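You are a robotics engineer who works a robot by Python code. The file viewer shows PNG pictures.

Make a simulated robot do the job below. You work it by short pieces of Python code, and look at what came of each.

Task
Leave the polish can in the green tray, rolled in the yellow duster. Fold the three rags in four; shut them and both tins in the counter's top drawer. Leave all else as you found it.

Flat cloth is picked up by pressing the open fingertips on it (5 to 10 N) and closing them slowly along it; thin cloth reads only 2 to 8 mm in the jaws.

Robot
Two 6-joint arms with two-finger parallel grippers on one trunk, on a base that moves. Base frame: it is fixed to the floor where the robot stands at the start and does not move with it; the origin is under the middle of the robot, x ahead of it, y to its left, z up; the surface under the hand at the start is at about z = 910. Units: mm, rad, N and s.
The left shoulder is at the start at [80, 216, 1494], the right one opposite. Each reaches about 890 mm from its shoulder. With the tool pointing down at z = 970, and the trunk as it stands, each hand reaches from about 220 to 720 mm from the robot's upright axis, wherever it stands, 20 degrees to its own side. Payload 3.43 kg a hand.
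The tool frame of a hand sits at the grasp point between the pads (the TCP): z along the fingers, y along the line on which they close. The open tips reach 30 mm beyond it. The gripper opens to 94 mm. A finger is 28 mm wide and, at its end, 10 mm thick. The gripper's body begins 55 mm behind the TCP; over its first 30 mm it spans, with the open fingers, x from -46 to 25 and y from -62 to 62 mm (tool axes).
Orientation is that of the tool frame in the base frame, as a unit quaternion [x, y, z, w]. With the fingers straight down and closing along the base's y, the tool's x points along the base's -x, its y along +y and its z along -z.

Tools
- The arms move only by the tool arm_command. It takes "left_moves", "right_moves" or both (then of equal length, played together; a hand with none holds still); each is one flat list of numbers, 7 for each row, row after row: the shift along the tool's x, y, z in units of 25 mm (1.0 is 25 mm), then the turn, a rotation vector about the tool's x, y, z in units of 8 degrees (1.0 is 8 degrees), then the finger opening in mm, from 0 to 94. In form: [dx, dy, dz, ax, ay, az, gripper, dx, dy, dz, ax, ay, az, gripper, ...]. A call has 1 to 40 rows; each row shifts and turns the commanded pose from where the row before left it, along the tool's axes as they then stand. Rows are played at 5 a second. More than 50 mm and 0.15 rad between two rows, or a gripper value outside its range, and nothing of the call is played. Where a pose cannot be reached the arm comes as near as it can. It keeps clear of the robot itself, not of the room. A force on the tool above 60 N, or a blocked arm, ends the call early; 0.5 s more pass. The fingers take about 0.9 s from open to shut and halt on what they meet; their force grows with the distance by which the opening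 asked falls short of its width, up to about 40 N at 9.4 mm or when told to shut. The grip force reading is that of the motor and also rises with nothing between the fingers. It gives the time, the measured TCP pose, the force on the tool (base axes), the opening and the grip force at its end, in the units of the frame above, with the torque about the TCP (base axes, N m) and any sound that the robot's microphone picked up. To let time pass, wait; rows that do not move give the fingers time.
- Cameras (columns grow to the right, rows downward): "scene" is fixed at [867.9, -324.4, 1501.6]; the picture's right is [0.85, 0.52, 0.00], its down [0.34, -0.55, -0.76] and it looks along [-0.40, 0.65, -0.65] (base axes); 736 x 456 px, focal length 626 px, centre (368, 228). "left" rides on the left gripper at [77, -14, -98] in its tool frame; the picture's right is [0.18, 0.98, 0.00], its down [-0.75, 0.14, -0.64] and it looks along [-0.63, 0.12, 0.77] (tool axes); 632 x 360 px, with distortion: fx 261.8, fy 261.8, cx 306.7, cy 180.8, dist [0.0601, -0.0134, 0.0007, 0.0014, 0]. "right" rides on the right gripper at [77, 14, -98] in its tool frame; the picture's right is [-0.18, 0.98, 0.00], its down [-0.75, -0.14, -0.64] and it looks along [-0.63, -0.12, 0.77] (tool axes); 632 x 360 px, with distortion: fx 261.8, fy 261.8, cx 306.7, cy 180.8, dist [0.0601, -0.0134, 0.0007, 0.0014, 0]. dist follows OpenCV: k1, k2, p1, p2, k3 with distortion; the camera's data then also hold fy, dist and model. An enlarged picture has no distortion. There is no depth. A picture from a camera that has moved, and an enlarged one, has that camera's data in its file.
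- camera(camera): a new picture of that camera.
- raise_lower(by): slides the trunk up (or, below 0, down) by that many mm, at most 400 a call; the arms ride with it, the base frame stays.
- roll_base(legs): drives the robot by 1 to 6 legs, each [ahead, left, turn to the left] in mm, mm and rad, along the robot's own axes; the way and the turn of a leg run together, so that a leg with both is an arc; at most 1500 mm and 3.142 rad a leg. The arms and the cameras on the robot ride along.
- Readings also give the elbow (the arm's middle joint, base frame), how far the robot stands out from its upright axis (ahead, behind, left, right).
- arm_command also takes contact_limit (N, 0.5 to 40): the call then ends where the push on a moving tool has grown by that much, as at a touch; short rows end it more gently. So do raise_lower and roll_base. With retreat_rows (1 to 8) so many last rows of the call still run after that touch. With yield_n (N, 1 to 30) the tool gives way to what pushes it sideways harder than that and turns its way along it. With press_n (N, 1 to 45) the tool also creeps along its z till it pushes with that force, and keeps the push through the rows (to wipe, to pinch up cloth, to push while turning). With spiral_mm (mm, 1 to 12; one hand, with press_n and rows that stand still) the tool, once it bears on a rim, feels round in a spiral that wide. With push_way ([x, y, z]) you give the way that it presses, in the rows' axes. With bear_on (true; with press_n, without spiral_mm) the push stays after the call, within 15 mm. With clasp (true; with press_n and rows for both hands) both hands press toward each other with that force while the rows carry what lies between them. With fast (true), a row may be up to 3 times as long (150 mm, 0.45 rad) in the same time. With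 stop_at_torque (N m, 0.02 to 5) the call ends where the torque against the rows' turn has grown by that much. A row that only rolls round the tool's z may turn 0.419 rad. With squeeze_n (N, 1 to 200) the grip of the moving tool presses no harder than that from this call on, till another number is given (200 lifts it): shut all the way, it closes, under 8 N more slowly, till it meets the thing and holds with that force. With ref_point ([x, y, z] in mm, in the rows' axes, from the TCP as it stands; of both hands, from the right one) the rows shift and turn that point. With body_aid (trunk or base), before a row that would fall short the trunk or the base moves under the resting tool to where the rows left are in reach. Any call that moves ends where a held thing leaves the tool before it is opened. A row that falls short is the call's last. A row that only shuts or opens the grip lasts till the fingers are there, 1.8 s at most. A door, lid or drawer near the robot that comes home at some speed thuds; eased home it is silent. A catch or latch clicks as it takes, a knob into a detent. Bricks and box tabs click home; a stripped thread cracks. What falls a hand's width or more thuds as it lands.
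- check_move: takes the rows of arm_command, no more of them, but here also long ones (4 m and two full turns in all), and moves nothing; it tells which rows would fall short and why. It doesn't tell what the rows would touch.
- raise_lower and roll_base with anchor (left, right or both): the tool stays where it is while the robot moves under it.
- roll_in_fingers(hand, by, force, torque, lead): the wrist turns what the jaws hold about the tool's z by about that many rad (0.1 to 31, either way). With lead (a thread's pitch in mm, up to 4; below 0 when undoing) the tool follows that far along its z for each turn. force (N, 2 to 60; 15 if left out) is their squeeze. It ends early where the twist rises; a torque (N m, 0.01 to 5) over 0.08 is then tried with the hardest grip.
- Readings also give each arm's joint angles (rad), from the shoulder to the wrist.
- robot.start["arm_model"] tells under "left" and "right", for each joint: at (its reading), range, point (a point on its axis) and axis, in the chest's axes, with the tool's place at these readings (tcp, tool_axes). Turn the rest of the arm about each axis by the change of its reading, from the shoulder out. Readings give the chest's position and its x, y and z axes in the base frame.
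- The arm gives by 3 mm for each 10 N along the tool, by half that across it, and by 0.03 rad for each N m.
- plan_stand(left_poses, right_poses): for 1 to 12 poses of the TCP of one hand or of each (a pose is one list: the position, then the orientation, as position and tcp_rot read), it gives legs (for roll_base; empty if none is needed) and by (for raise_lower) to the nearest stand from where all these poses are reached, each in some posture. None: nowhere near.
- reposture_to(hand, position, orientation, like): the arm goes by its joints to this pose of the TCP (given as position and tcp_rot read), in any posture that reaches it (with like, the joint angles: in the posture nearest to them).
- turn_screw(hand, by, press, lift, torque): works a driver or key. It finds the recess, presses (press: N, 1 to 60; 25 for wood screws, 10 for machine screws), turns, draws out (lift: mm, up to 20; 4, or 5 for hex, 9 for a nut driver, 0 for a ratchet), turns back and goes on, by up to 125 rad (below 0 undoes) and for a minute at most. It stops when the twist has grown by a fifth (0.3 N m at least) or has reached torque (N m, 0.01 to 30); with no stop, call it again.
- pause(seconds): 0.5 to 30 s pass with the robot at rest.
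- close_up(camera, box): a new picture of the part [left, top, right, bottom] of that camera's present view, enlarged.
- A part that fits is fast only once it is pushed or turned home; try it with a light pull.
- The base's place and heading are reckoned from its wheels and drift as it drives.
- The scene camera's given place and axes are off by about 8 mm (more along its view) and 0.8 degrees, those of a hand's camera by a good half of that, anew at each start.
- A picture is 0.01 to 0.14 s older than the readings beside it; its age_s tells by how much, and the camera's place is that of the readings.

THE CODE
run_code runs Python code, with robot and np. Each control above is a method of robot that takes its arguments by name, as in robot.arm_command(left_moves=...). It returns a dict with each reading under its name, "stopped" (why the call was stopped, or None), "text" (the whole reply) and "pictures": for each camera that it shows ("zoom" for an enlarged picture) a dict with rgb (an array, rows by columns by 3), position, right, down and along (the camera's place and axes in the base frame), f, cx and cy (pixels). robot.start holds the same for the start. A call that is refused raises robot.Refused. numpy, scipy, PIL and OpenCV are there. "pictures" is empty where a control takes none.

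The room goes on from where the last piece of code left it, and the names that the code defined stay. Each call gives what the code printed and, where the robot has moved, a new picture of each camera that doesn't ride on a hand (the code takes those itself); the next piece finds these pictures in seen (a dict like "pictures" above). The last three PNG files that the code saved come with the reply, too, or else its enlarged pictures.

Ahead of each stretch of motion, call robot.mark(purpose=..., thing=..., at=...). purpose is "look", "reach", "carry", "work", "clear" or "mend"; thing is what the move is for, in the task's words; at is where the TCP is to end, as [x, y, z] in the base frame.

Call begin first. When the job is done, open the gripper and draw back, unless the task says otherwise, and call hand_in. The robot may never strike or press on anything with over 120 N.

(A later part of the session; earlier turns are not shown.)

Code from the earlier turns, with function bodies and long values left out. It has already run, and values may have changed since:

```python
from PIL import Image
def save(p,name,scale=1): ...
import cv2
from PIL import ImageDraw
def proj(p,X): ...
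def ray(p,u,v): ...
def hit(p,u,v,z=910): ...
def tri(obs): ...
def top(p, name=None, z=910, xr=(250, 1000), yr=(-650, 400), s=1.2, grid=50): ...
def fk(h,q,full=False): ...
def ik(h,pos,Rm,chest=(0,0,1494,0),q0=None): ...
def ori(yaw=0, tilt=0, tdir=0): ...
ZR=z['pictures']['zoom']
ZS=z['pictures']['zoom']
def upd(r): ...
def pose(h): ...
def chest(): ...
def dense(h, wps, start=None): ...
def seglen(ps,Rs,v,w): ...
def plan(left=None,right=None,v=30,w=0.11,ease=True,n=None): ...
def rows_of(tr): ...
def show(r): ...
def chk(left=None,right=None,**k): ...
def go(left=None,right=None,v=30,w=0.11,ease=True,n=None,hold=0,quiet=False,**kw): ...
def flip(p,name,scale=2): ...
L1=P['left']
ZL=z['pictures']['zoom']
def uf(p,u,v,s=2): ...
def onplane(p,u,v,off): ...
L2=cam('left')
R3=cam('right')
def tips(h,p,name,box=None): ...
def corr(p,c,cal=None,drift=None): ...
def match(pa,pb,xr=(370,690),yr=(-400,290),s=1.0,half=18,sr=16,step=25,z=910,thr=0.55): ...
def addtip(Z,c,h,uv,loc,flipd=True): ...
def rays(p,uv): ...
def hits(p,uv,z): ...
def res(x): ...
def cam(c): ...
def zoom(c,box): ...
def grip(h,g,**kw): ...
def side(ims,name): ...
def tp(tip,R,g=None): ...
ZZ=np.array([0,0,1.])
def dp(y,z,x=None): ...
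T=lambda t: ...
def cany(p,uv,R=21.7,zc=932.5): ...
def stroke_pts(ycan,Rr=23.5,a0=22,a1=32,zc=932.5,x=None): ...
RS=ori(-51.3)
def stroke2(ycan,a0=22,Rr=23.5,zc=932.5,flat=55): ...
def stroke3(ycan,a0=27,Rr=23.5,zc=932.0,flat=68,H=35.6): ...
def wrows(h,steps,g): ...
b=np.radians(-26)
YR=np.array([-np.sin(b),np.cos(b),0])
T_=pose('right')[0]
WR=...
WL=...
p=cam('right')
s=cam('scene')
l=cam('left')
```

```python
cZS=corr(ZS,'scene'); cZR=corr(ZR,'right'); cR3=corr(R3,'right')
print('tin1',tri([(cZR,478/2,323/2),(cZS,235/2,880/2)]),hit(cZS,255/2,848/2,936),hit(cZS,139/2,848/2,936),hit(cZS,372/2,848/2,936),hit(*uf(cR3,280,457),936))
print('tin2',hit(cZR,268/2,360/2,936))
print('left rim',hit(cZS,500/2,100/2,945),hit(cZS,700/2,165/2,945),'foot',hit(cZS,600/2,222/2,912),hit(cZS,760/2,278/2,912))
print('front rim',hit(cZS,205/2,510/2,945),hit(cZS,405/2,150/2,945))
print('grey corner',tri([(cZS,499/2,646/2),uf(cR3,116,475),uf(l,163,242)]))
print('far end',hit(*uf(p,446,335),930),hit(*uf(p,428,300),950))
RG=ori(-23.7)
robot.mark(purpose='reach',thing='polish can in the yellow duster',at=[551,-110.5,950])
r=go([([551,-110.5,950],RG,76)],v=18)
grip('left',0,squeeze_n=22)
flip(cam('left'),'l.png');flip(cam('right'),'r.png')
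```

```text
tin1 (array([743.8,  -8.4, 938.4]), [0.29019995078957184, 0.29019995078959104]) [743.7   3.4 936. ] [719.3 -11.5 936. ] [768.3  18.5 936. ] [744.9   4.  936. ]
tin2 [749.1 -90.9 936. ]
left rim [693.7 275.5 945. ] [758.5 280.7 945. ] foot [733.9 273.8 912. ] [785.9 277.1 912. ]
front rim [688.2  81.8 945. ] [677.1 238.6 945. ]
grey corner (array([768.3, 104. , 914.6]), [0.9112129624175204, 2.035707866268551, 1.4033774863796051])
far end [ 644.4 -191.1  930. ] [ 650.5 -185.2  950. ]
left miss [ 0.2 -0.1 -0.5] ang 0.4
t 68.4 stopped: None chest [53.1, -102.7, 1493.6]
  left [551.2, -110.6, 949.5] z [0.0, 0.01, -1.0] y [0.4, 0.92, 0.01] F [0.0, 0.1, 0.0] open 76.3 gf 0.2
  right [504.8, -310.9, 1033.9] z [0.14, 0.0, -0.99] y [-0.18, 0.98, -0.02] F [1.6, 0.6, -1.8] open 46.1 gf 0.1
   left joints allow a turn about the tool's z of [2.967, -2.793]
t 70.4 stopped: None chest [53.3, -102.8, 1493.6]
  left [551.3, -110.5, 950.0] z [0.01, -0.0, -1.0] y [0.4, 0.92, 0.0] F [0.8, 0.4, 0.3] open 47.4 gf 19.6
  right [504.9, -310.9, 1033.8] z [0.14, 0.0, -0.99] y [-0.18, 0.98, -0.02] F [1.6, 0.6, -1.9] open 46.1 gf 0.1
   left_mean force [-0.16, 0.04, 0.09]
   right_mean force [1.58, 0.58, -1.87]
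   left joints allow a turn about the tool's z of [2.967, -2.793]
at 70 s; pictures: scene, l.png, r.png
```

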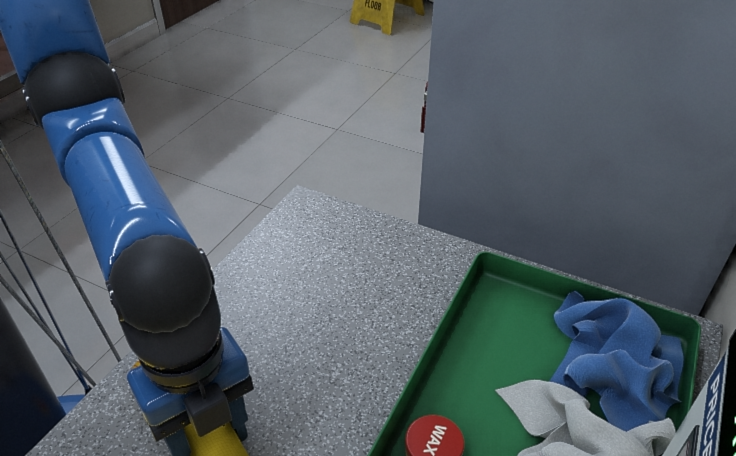

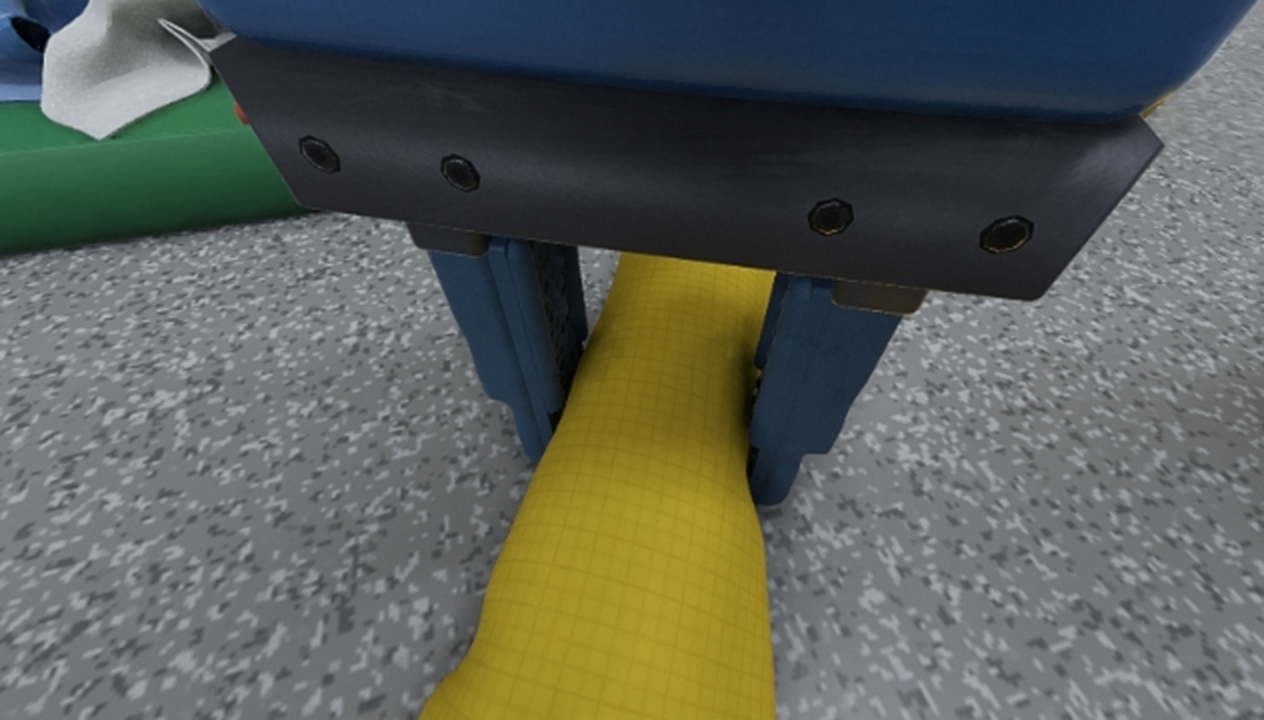

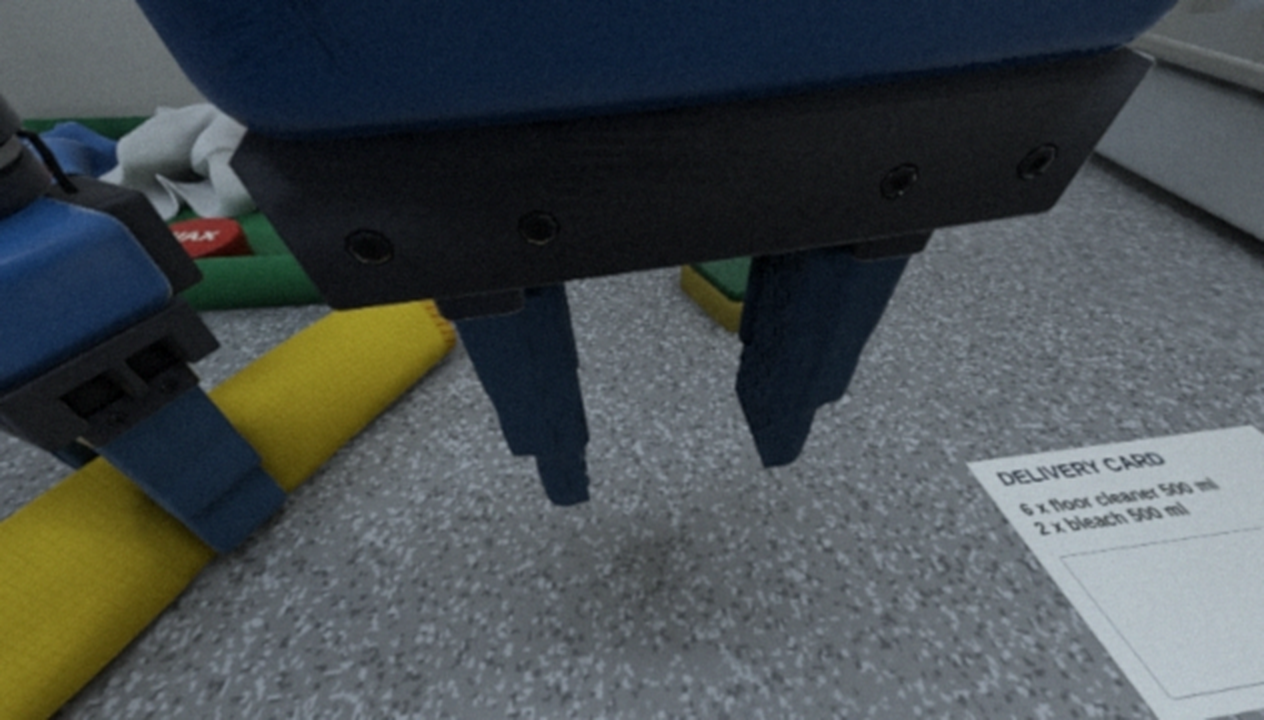

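```python
WL=[([553,-108,990],ori(-24.5)),([610,0,1035],ori(-50,4,0)),([715,130,1035],ori(-82,6,0)),([738,148,1015],ori(-85.3,6,4.7))]
chk(WL,v=25)
robot.mark(purpose='carry',thing='polish can rolled in the yellow duster',at=[728,148,953])
r=go(WL,v=25)
save(zoom('scene',[330,190,690,456]),'z1.png',2); flip(cam('left'),'l.png')
```

```text
17 rows: every row is in reach
left miss [ 1.3  0.  -0.9] ang 0.4
t 74.4 stopped: None chest [53.3, -102.5, 1493.6]
  left [739.3, 148.0, 1014.1] z [0.1, 0.01, -0.99] y [0.99, 0.08, 0.1] F [0.9, 0.9, -2.2] open 47.4 gf 19.5
  right [504.8, -310.7, 1033.9] z [0.14, 0.0, -0.99] y [-0.18, 0.98, -0.02] F [1.6, 0.1, -1.5] open 46.1 gf 0.0
   left joints allow a turn about the tool's z of [1.396, -4.538]
at 75 s; pictures: scene, z1.png, l.png
```

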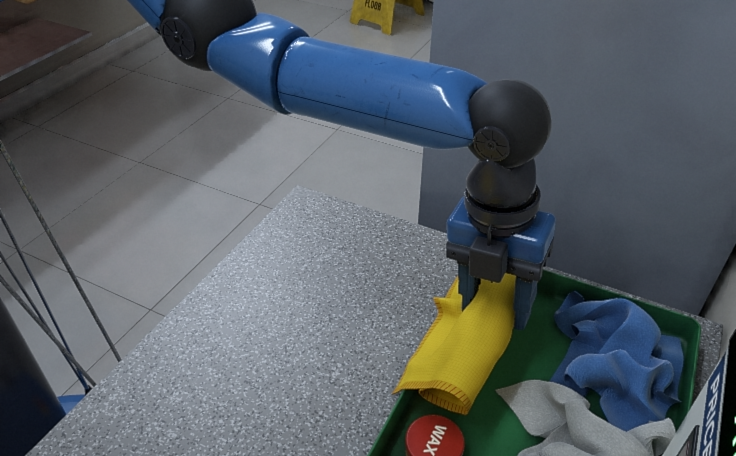

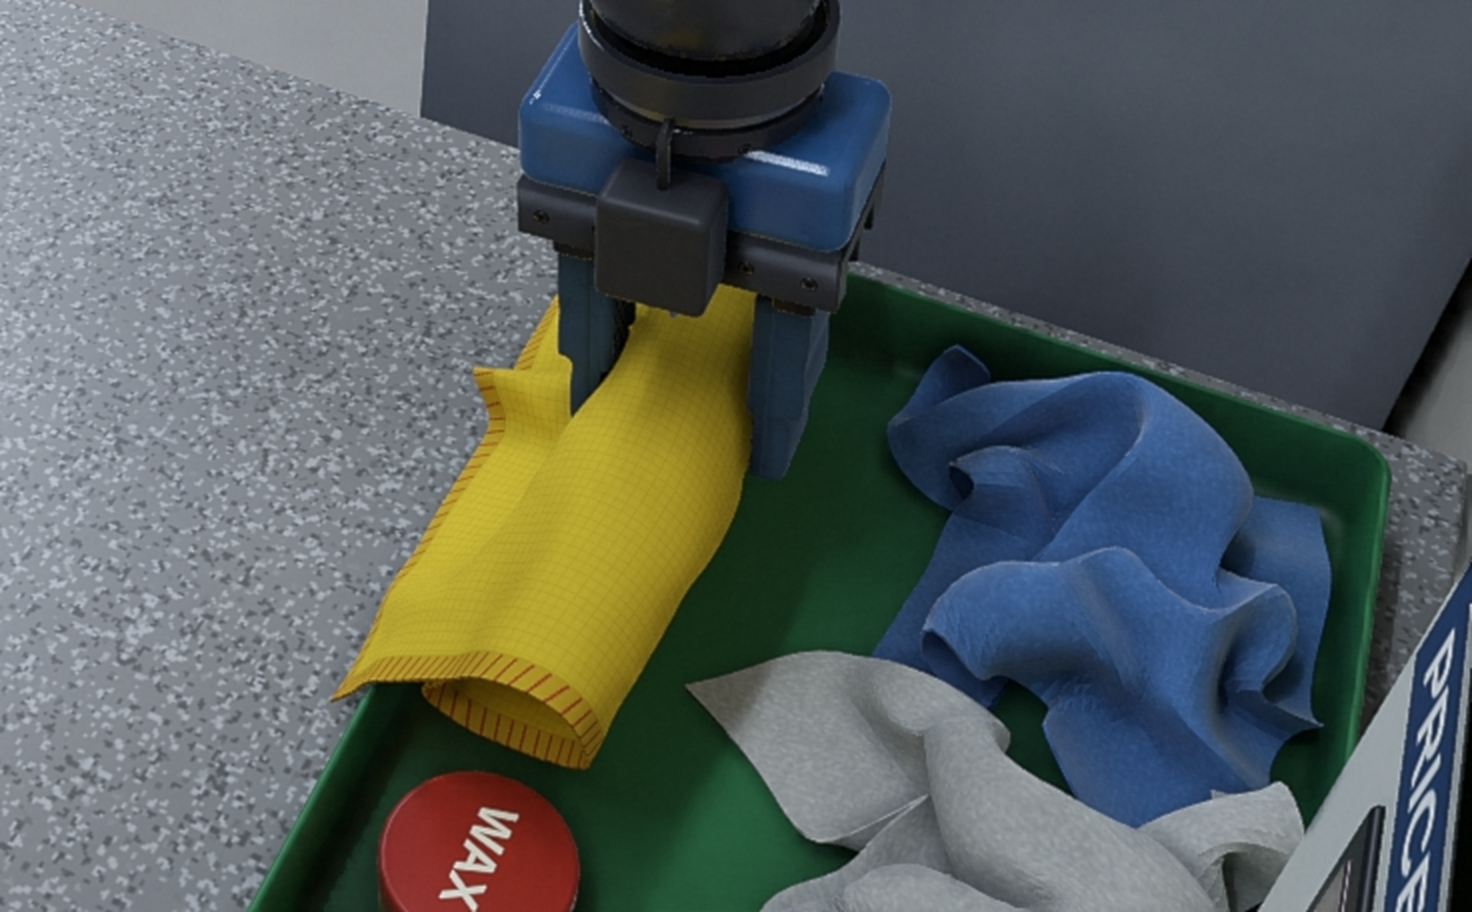

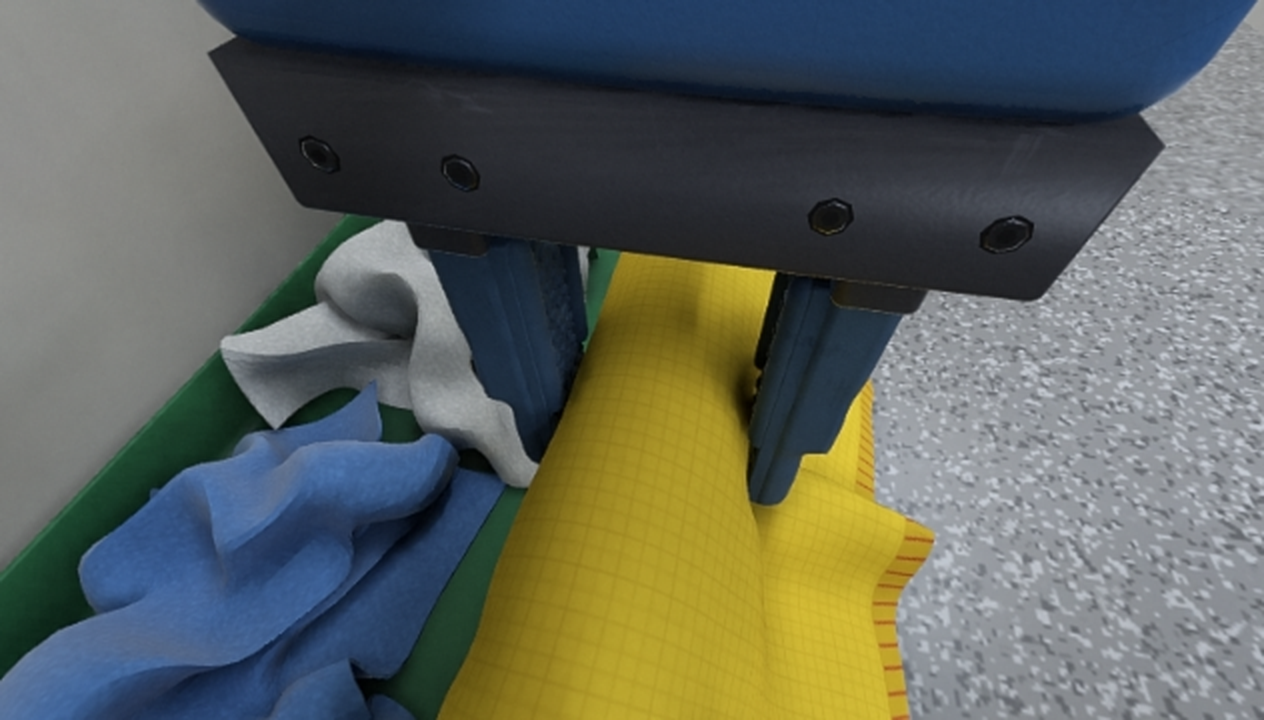

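```python
WL=[([765,150,1024],ori(-85.3,8,4.7)),([784,151,1022],ori(-85.3,11,4.7))]
chk(WL,v=15)
r=go(WL,v=15,hold=1)
save(zoom('scene',[330,190,690,456]),'z1.png',2); flip(cam('left'),'l.png')
```

```text
5 rows: every row is in reach
left miss [ 0.4 -0.1 -0.4] ang 0.4
t 76.2 stopped: None chest [53.6, -102.5, 1493.6]
  left [784.4, 150.9, 1021.6] z [0.19, 0.01, -0.98] y [0.98, 0.09, 0.19] F [0.1, 1.5, -0.8] open 47.4 gf 19.2
  right [505.0, -310.7, 1033.8] z [0.14, 0.0, -0.99] y [-0.18, 0.98, -0.02] F [1.5, 0.1, -1.4] open 46.1 gf 0.1
   left joints allow a turn about the tool's z of [1.396, -4.538]
at 77 s; pictures: scene, z1.png, l.png
```

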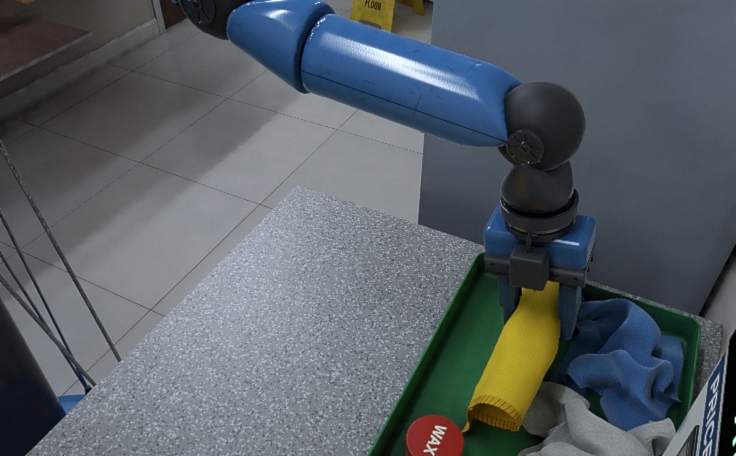

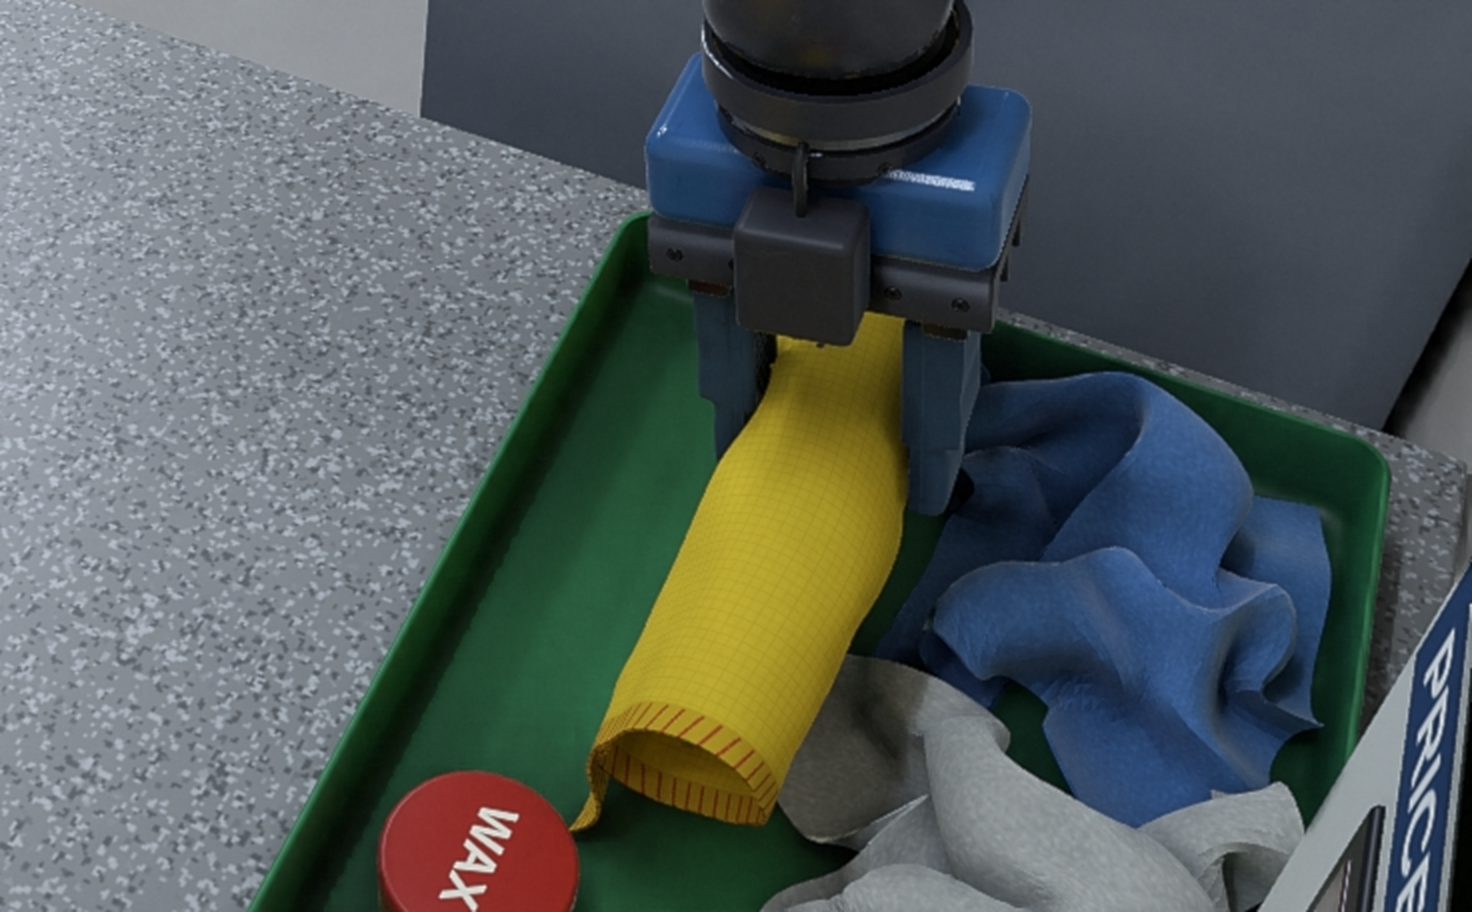

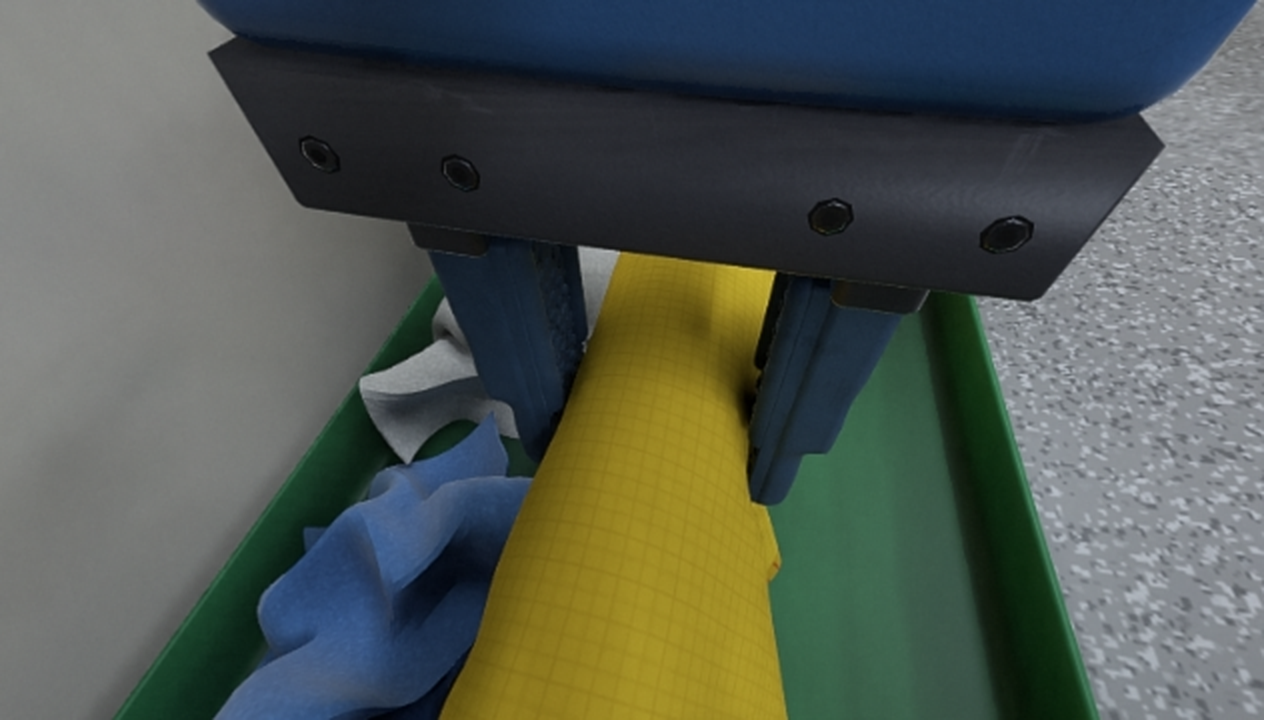

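```python
WL=[([779,150,1003],ori(-85.3,12,4.7)),([764,149,984],ori(-85.3,11,4.7)),([742,148,968],ori(-85.3,6,4.7)),([730,147,959],ori(-85.3,3,4.7))]
chk(WL,v=12)
r=go(WL,v=12)
r=go([([729,147,951],ori(-85.3,3,4.7))],v=4,contact_limit=5)
save(zoom('scene',[330,190,690,456]),'z1.png',2); flip(cam('left'),'l.png')
```

```text
9 rows: every row is in reach
left miss [-0.4 -0.2 -0.2] ang 0.2
t 78.8 stopped: None chest [53.5, -102.5, 1493.6]
  left [729.6, 146.8, 958.8] z [0.05, 0.01, -1.0] y [1.0, 0.08, 0.06] F [1.8, 1.2, -1.4] open 47.4 gf 19.5
  right [505.0, -310.7, 1033.8] z [0.14, 0.0, -0.99] y [-0.18, 0.98, -0.02] F [1.6, 0.1, -1.4] open 46.1 gf 0.0
   left joints allow a turn about the tool's z of [1.396, -4.538]
left miss [1.2 0.4 4.2] ang 0.3
t 80.2 stopped: stopped in row 4 (left hand): the force on the tool changed by as much as was asked; the commanded pose now lies on the row's line, as far along as the tool got chest [53.4, -102.5, 1493.5]
  left [730.2, 147.4, 955.2] z [0.06, 0.01, -1.0] y [1.0, 0.08, 0.06] F [-0.5, 1.2, 0.5] open 47.4 gf 19.0
  right [504.9, -310.7, 1033.8] z [0.14, 0.0, -0.99] y [-0.18, 0.98, -0.02] F [1.5, 0.0, -1.4] open 46.1 gf 0.0
   left joints allow a turn about the tool's z of [1.396, -4.538]
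   stopped in row 4 (left hand) the force on the tool changed by as much as was asked; the commanded pose now lies on the row's line, as far along as the tool got
at 80 s; pictures: scene, z1.png, l.png
```

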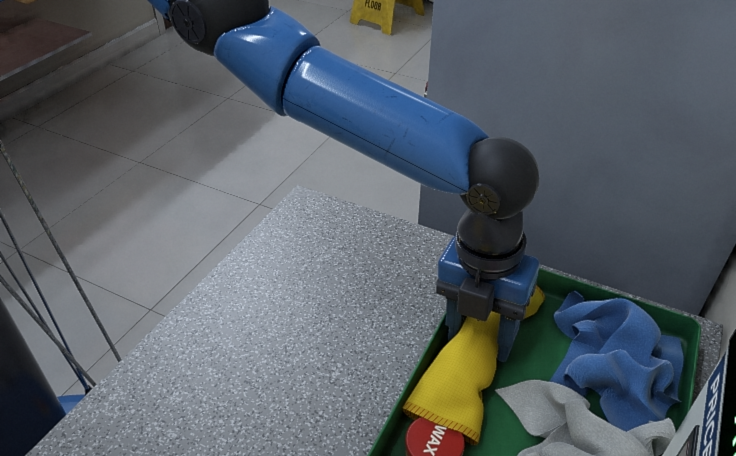

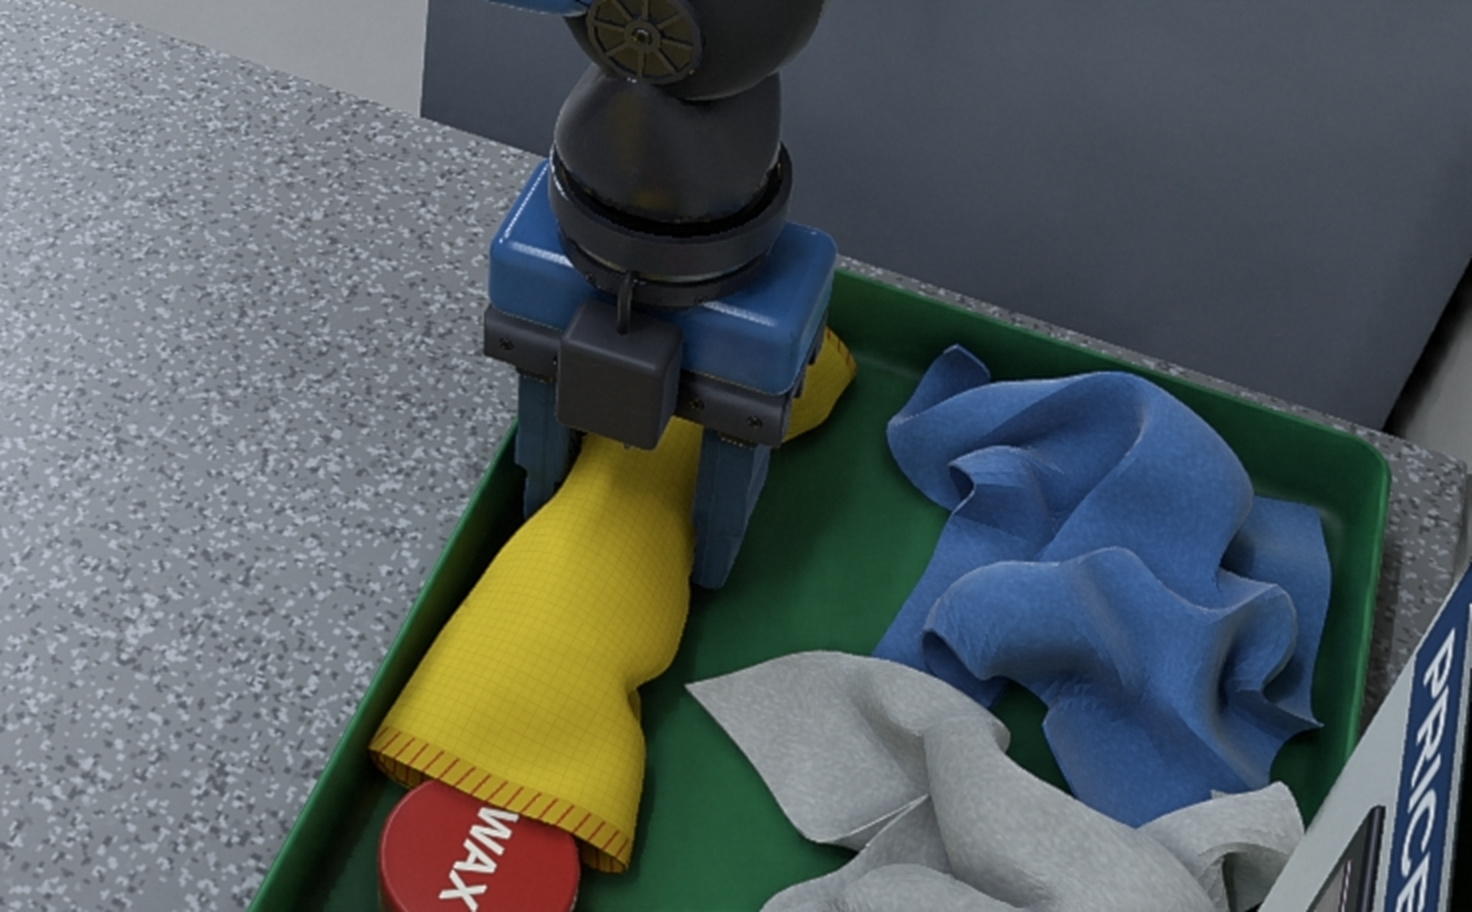

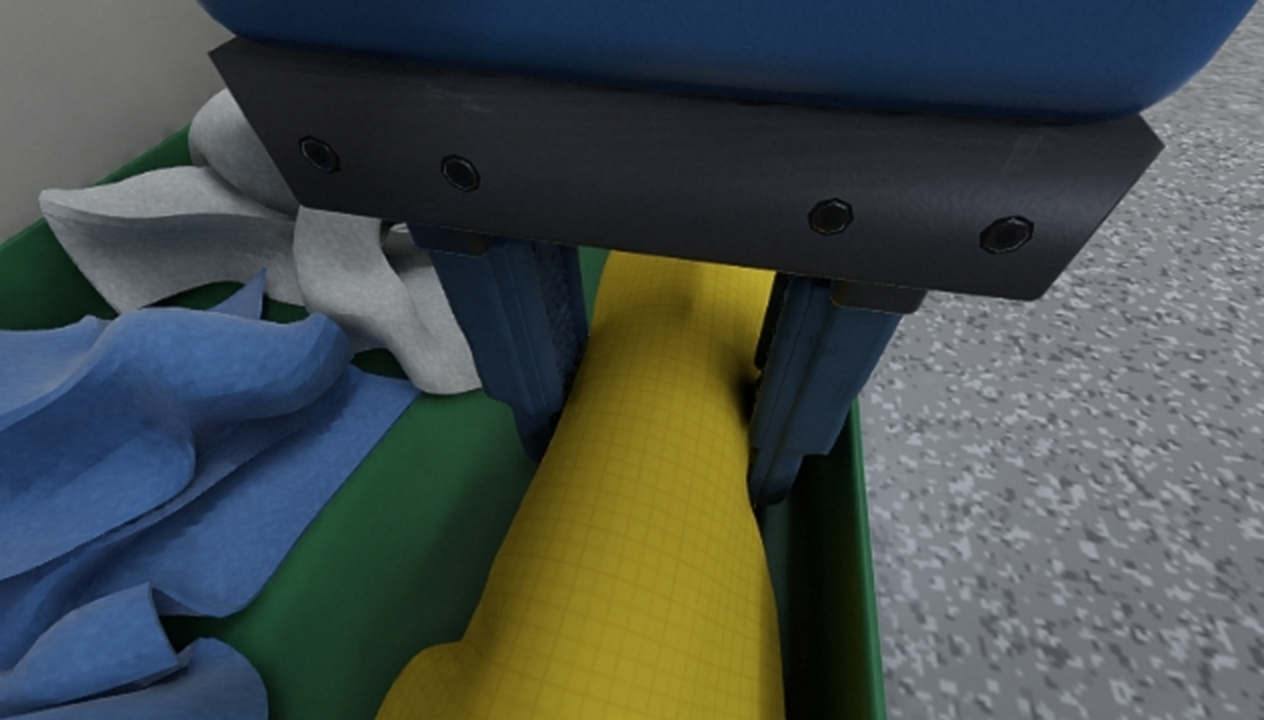

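```python
robot.mark(purpose='clear',thing='polish can rolled in the yellow duster',at=[730,147,1025])
grip('left',57)
T_,R_=pose('left')
r=go([(T_-R_[:,2]*40,R_,58),([735,135,1030],ori(-75,5,4.7),55)],v=14)
save(zoom('scene',[330,190,690,456]),'z1.png',2); flip(cam('left'),'l.png'); flip(L2,'l2.png')
```

```text
t 81.3 stopped: None chest [53.2, -102.6, 1493.6]
  left [729.7, 147.4, 954.2] z [0.05, 0.0, -1.0] y [1.0, 0.08, 0.05] F [0.1, 1.1, 0.6] open 54.6 gf 0.0
  right [504.8, -310.8, 1033.9] z [0.14, 0.0, -0.99] y [-0.18, 0.98, -0.02] F [1.5, 0.1, -1.5] open 46.1 gf 0.1
   left_mean force [0.02, 1.14, 0.72]
   right_mean force [1.55, 0.07, -1.45]
   left joints allow a turn about the tool's z of [1.396, -4.538]
left miss [-0.4  0.6  0.5] ang 0.3
t 83.5 stopped: None chest [53.3, -102.6, 1493.6]
  left [734.6, 135.6, 1030.5] z [0.08, 0.0, -1.0] y [0.96, 0.26, 0.08] F [0.5, 1.7, -1.6] open 54.6 gf 0.0
  right [504.8, -310.8, 1033.9] z [0.14, 0.0, -0.99] y [-0.18, 0.98, -0.02] F [1.5, 0.1, -1.3] open 46.1 gf 0.1
   left joints allow a turn about the tool's z of [1.571, -4.363]
at 83 s; pictures: scene, z1.png, l.png, l2.png
```

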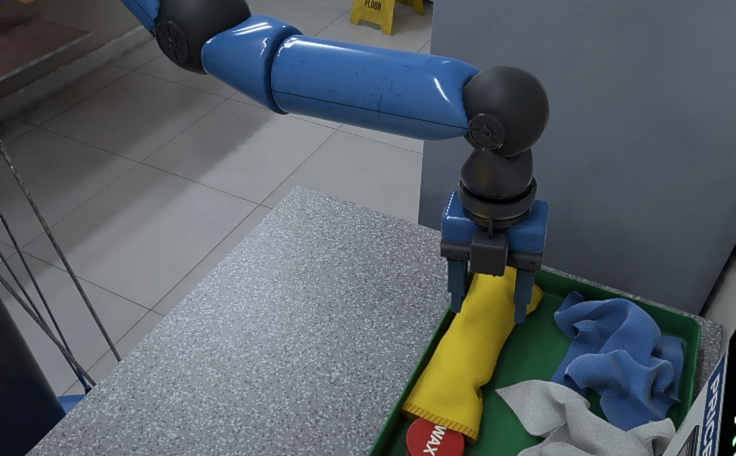

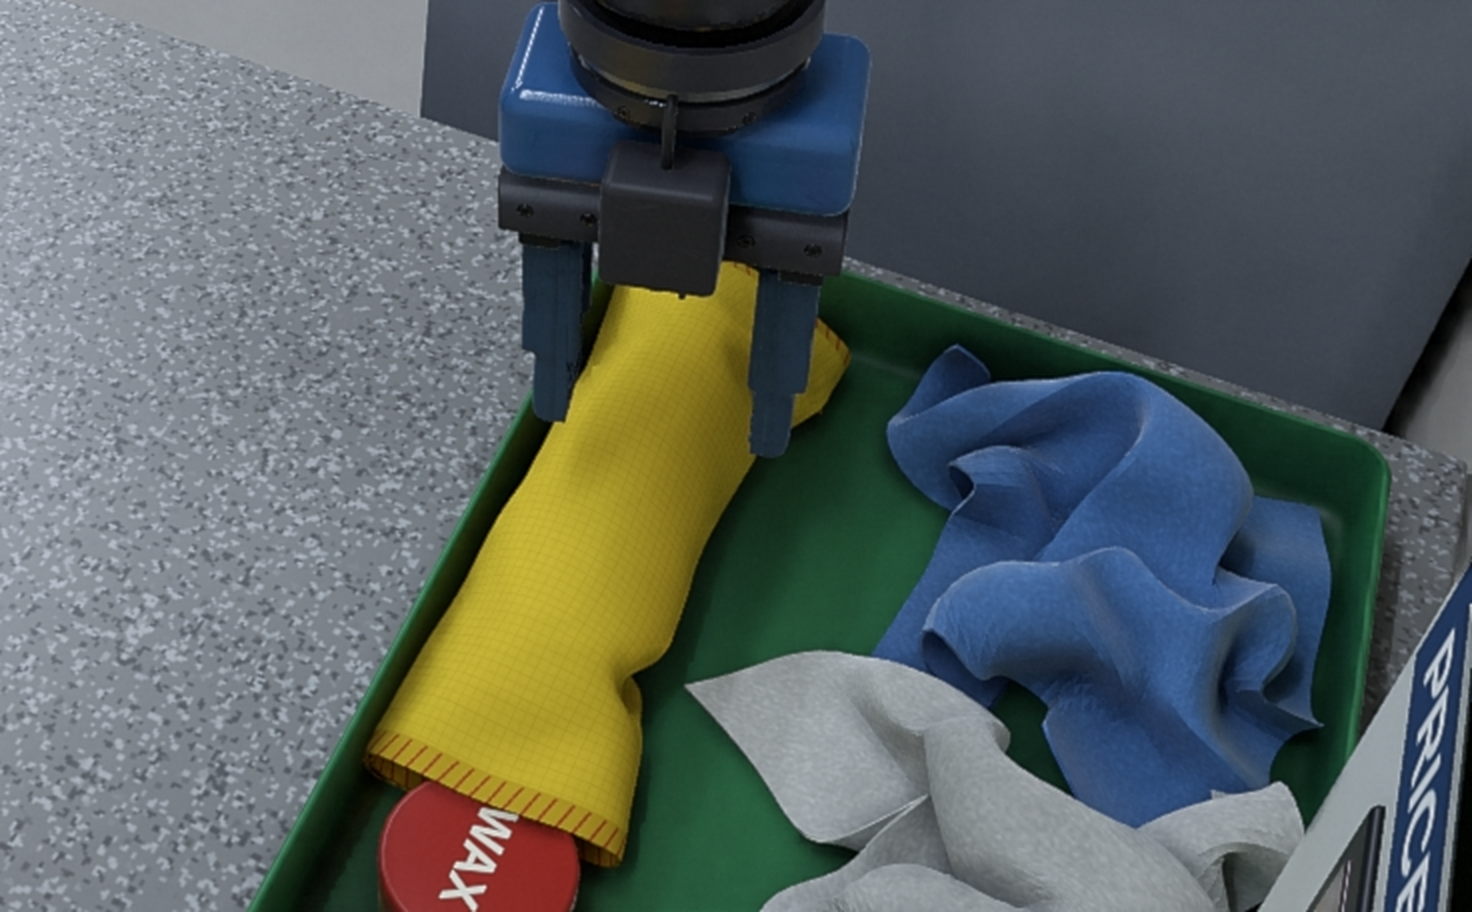

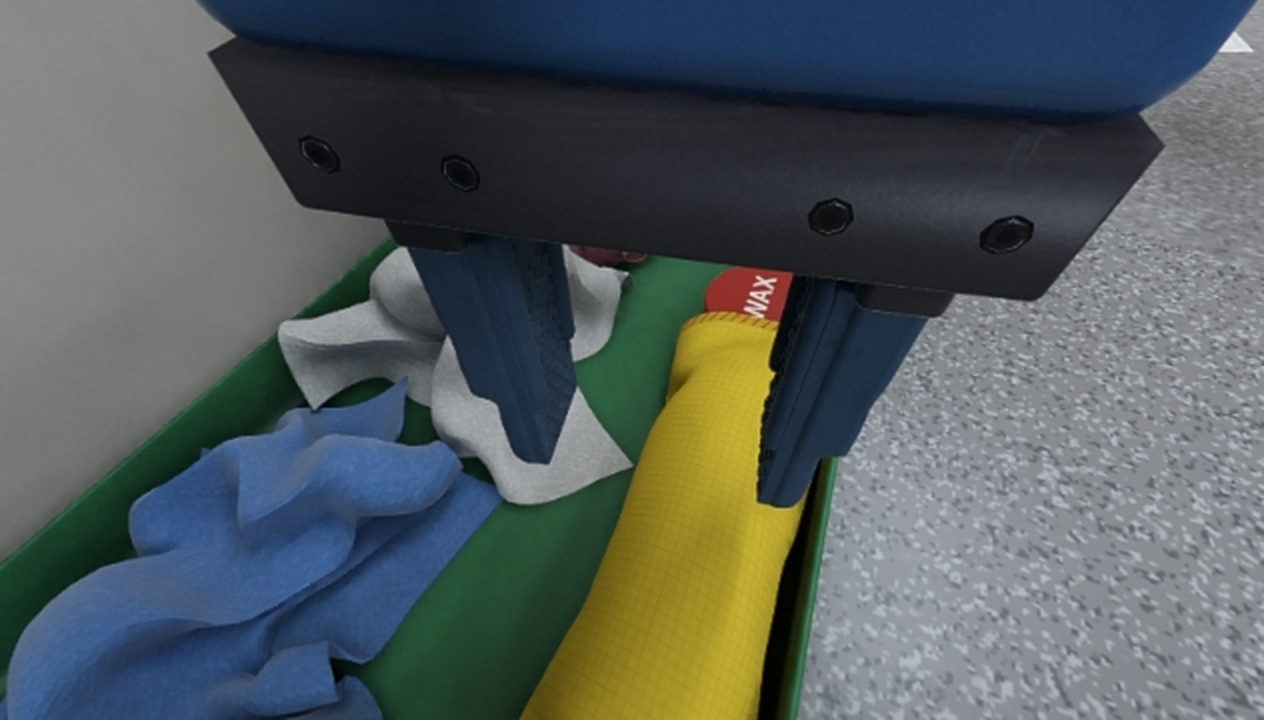

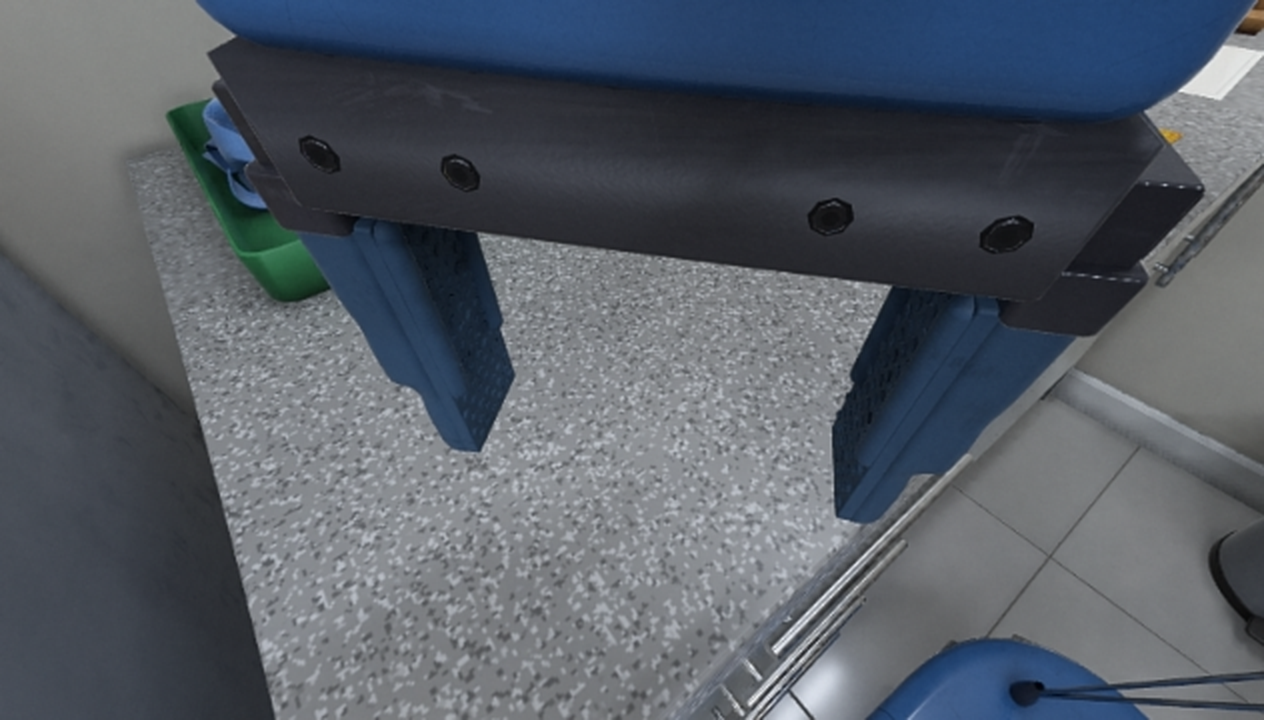

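```python
cL1=corr(L1,'left'); cL2=corr(L2,'left'); cZL=corr(ZL,'left')
def crop(p,box,name,k=4):
    im=Image.fromarray(p['rgb'][::-1,::-1]).crop([b//2 for b in box]); im=im.resize((im.width*k*2,im.height*k*2),Image.LANCZOS); im.save(name); return im
crop(L2,[660,480,960,720],'z1.png'); crop(L1,[580,420,880,660],'z2.png')
# front view of the cabinet from L1, on a plane 35 mm before / 15 mm behind the edge
def front(p,off,yr=(-200,340),zr=(200,920),s=1.2):
    n=np.array([np.cos(np.radians(4)),np.sin(np.radians(4)),0]); t=np.array([-n[1],n[0],0]); o=np.array([353,296,0])+n*off
    ys=yr[1]-np.arange(int((yr[1]-yr[0])*s))/s; zs=zr[1]-np.arange(int((zr[1]-zr[0])*s))/s
    Y,Zg=np.meshgrid(ys,zs); X=o+t*((Y.ravel()-296)/t[1])[:,None]+ZZ*Zg.ravel()[:,None]
    uv=proj(p,X).astype(np.float32); im=Image.fromarray(cv2.remap(p['rgb'],uv[:,0].reshape(Y.shape)-.5,uv[:,1].reshape(Y.shape)-.5,cv2.INTER_CUBIC)); D=ImageDraw.Draw(im)
    for z in range(zr[0],zr[1],100): D.text((2,(zr[1]-z)*s),str(z),fill=(0,255,255))
    for y in range(yr[0],yr[1],100): D.text(((yr[1]-y)*s,2),str(y),fill=(0,255,255))
    return im
side([front(cZL,15),front(cL2,-20)],'t.png')
```

```text
at 83 s; pictures: z1.png, z2.png, t.png
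```

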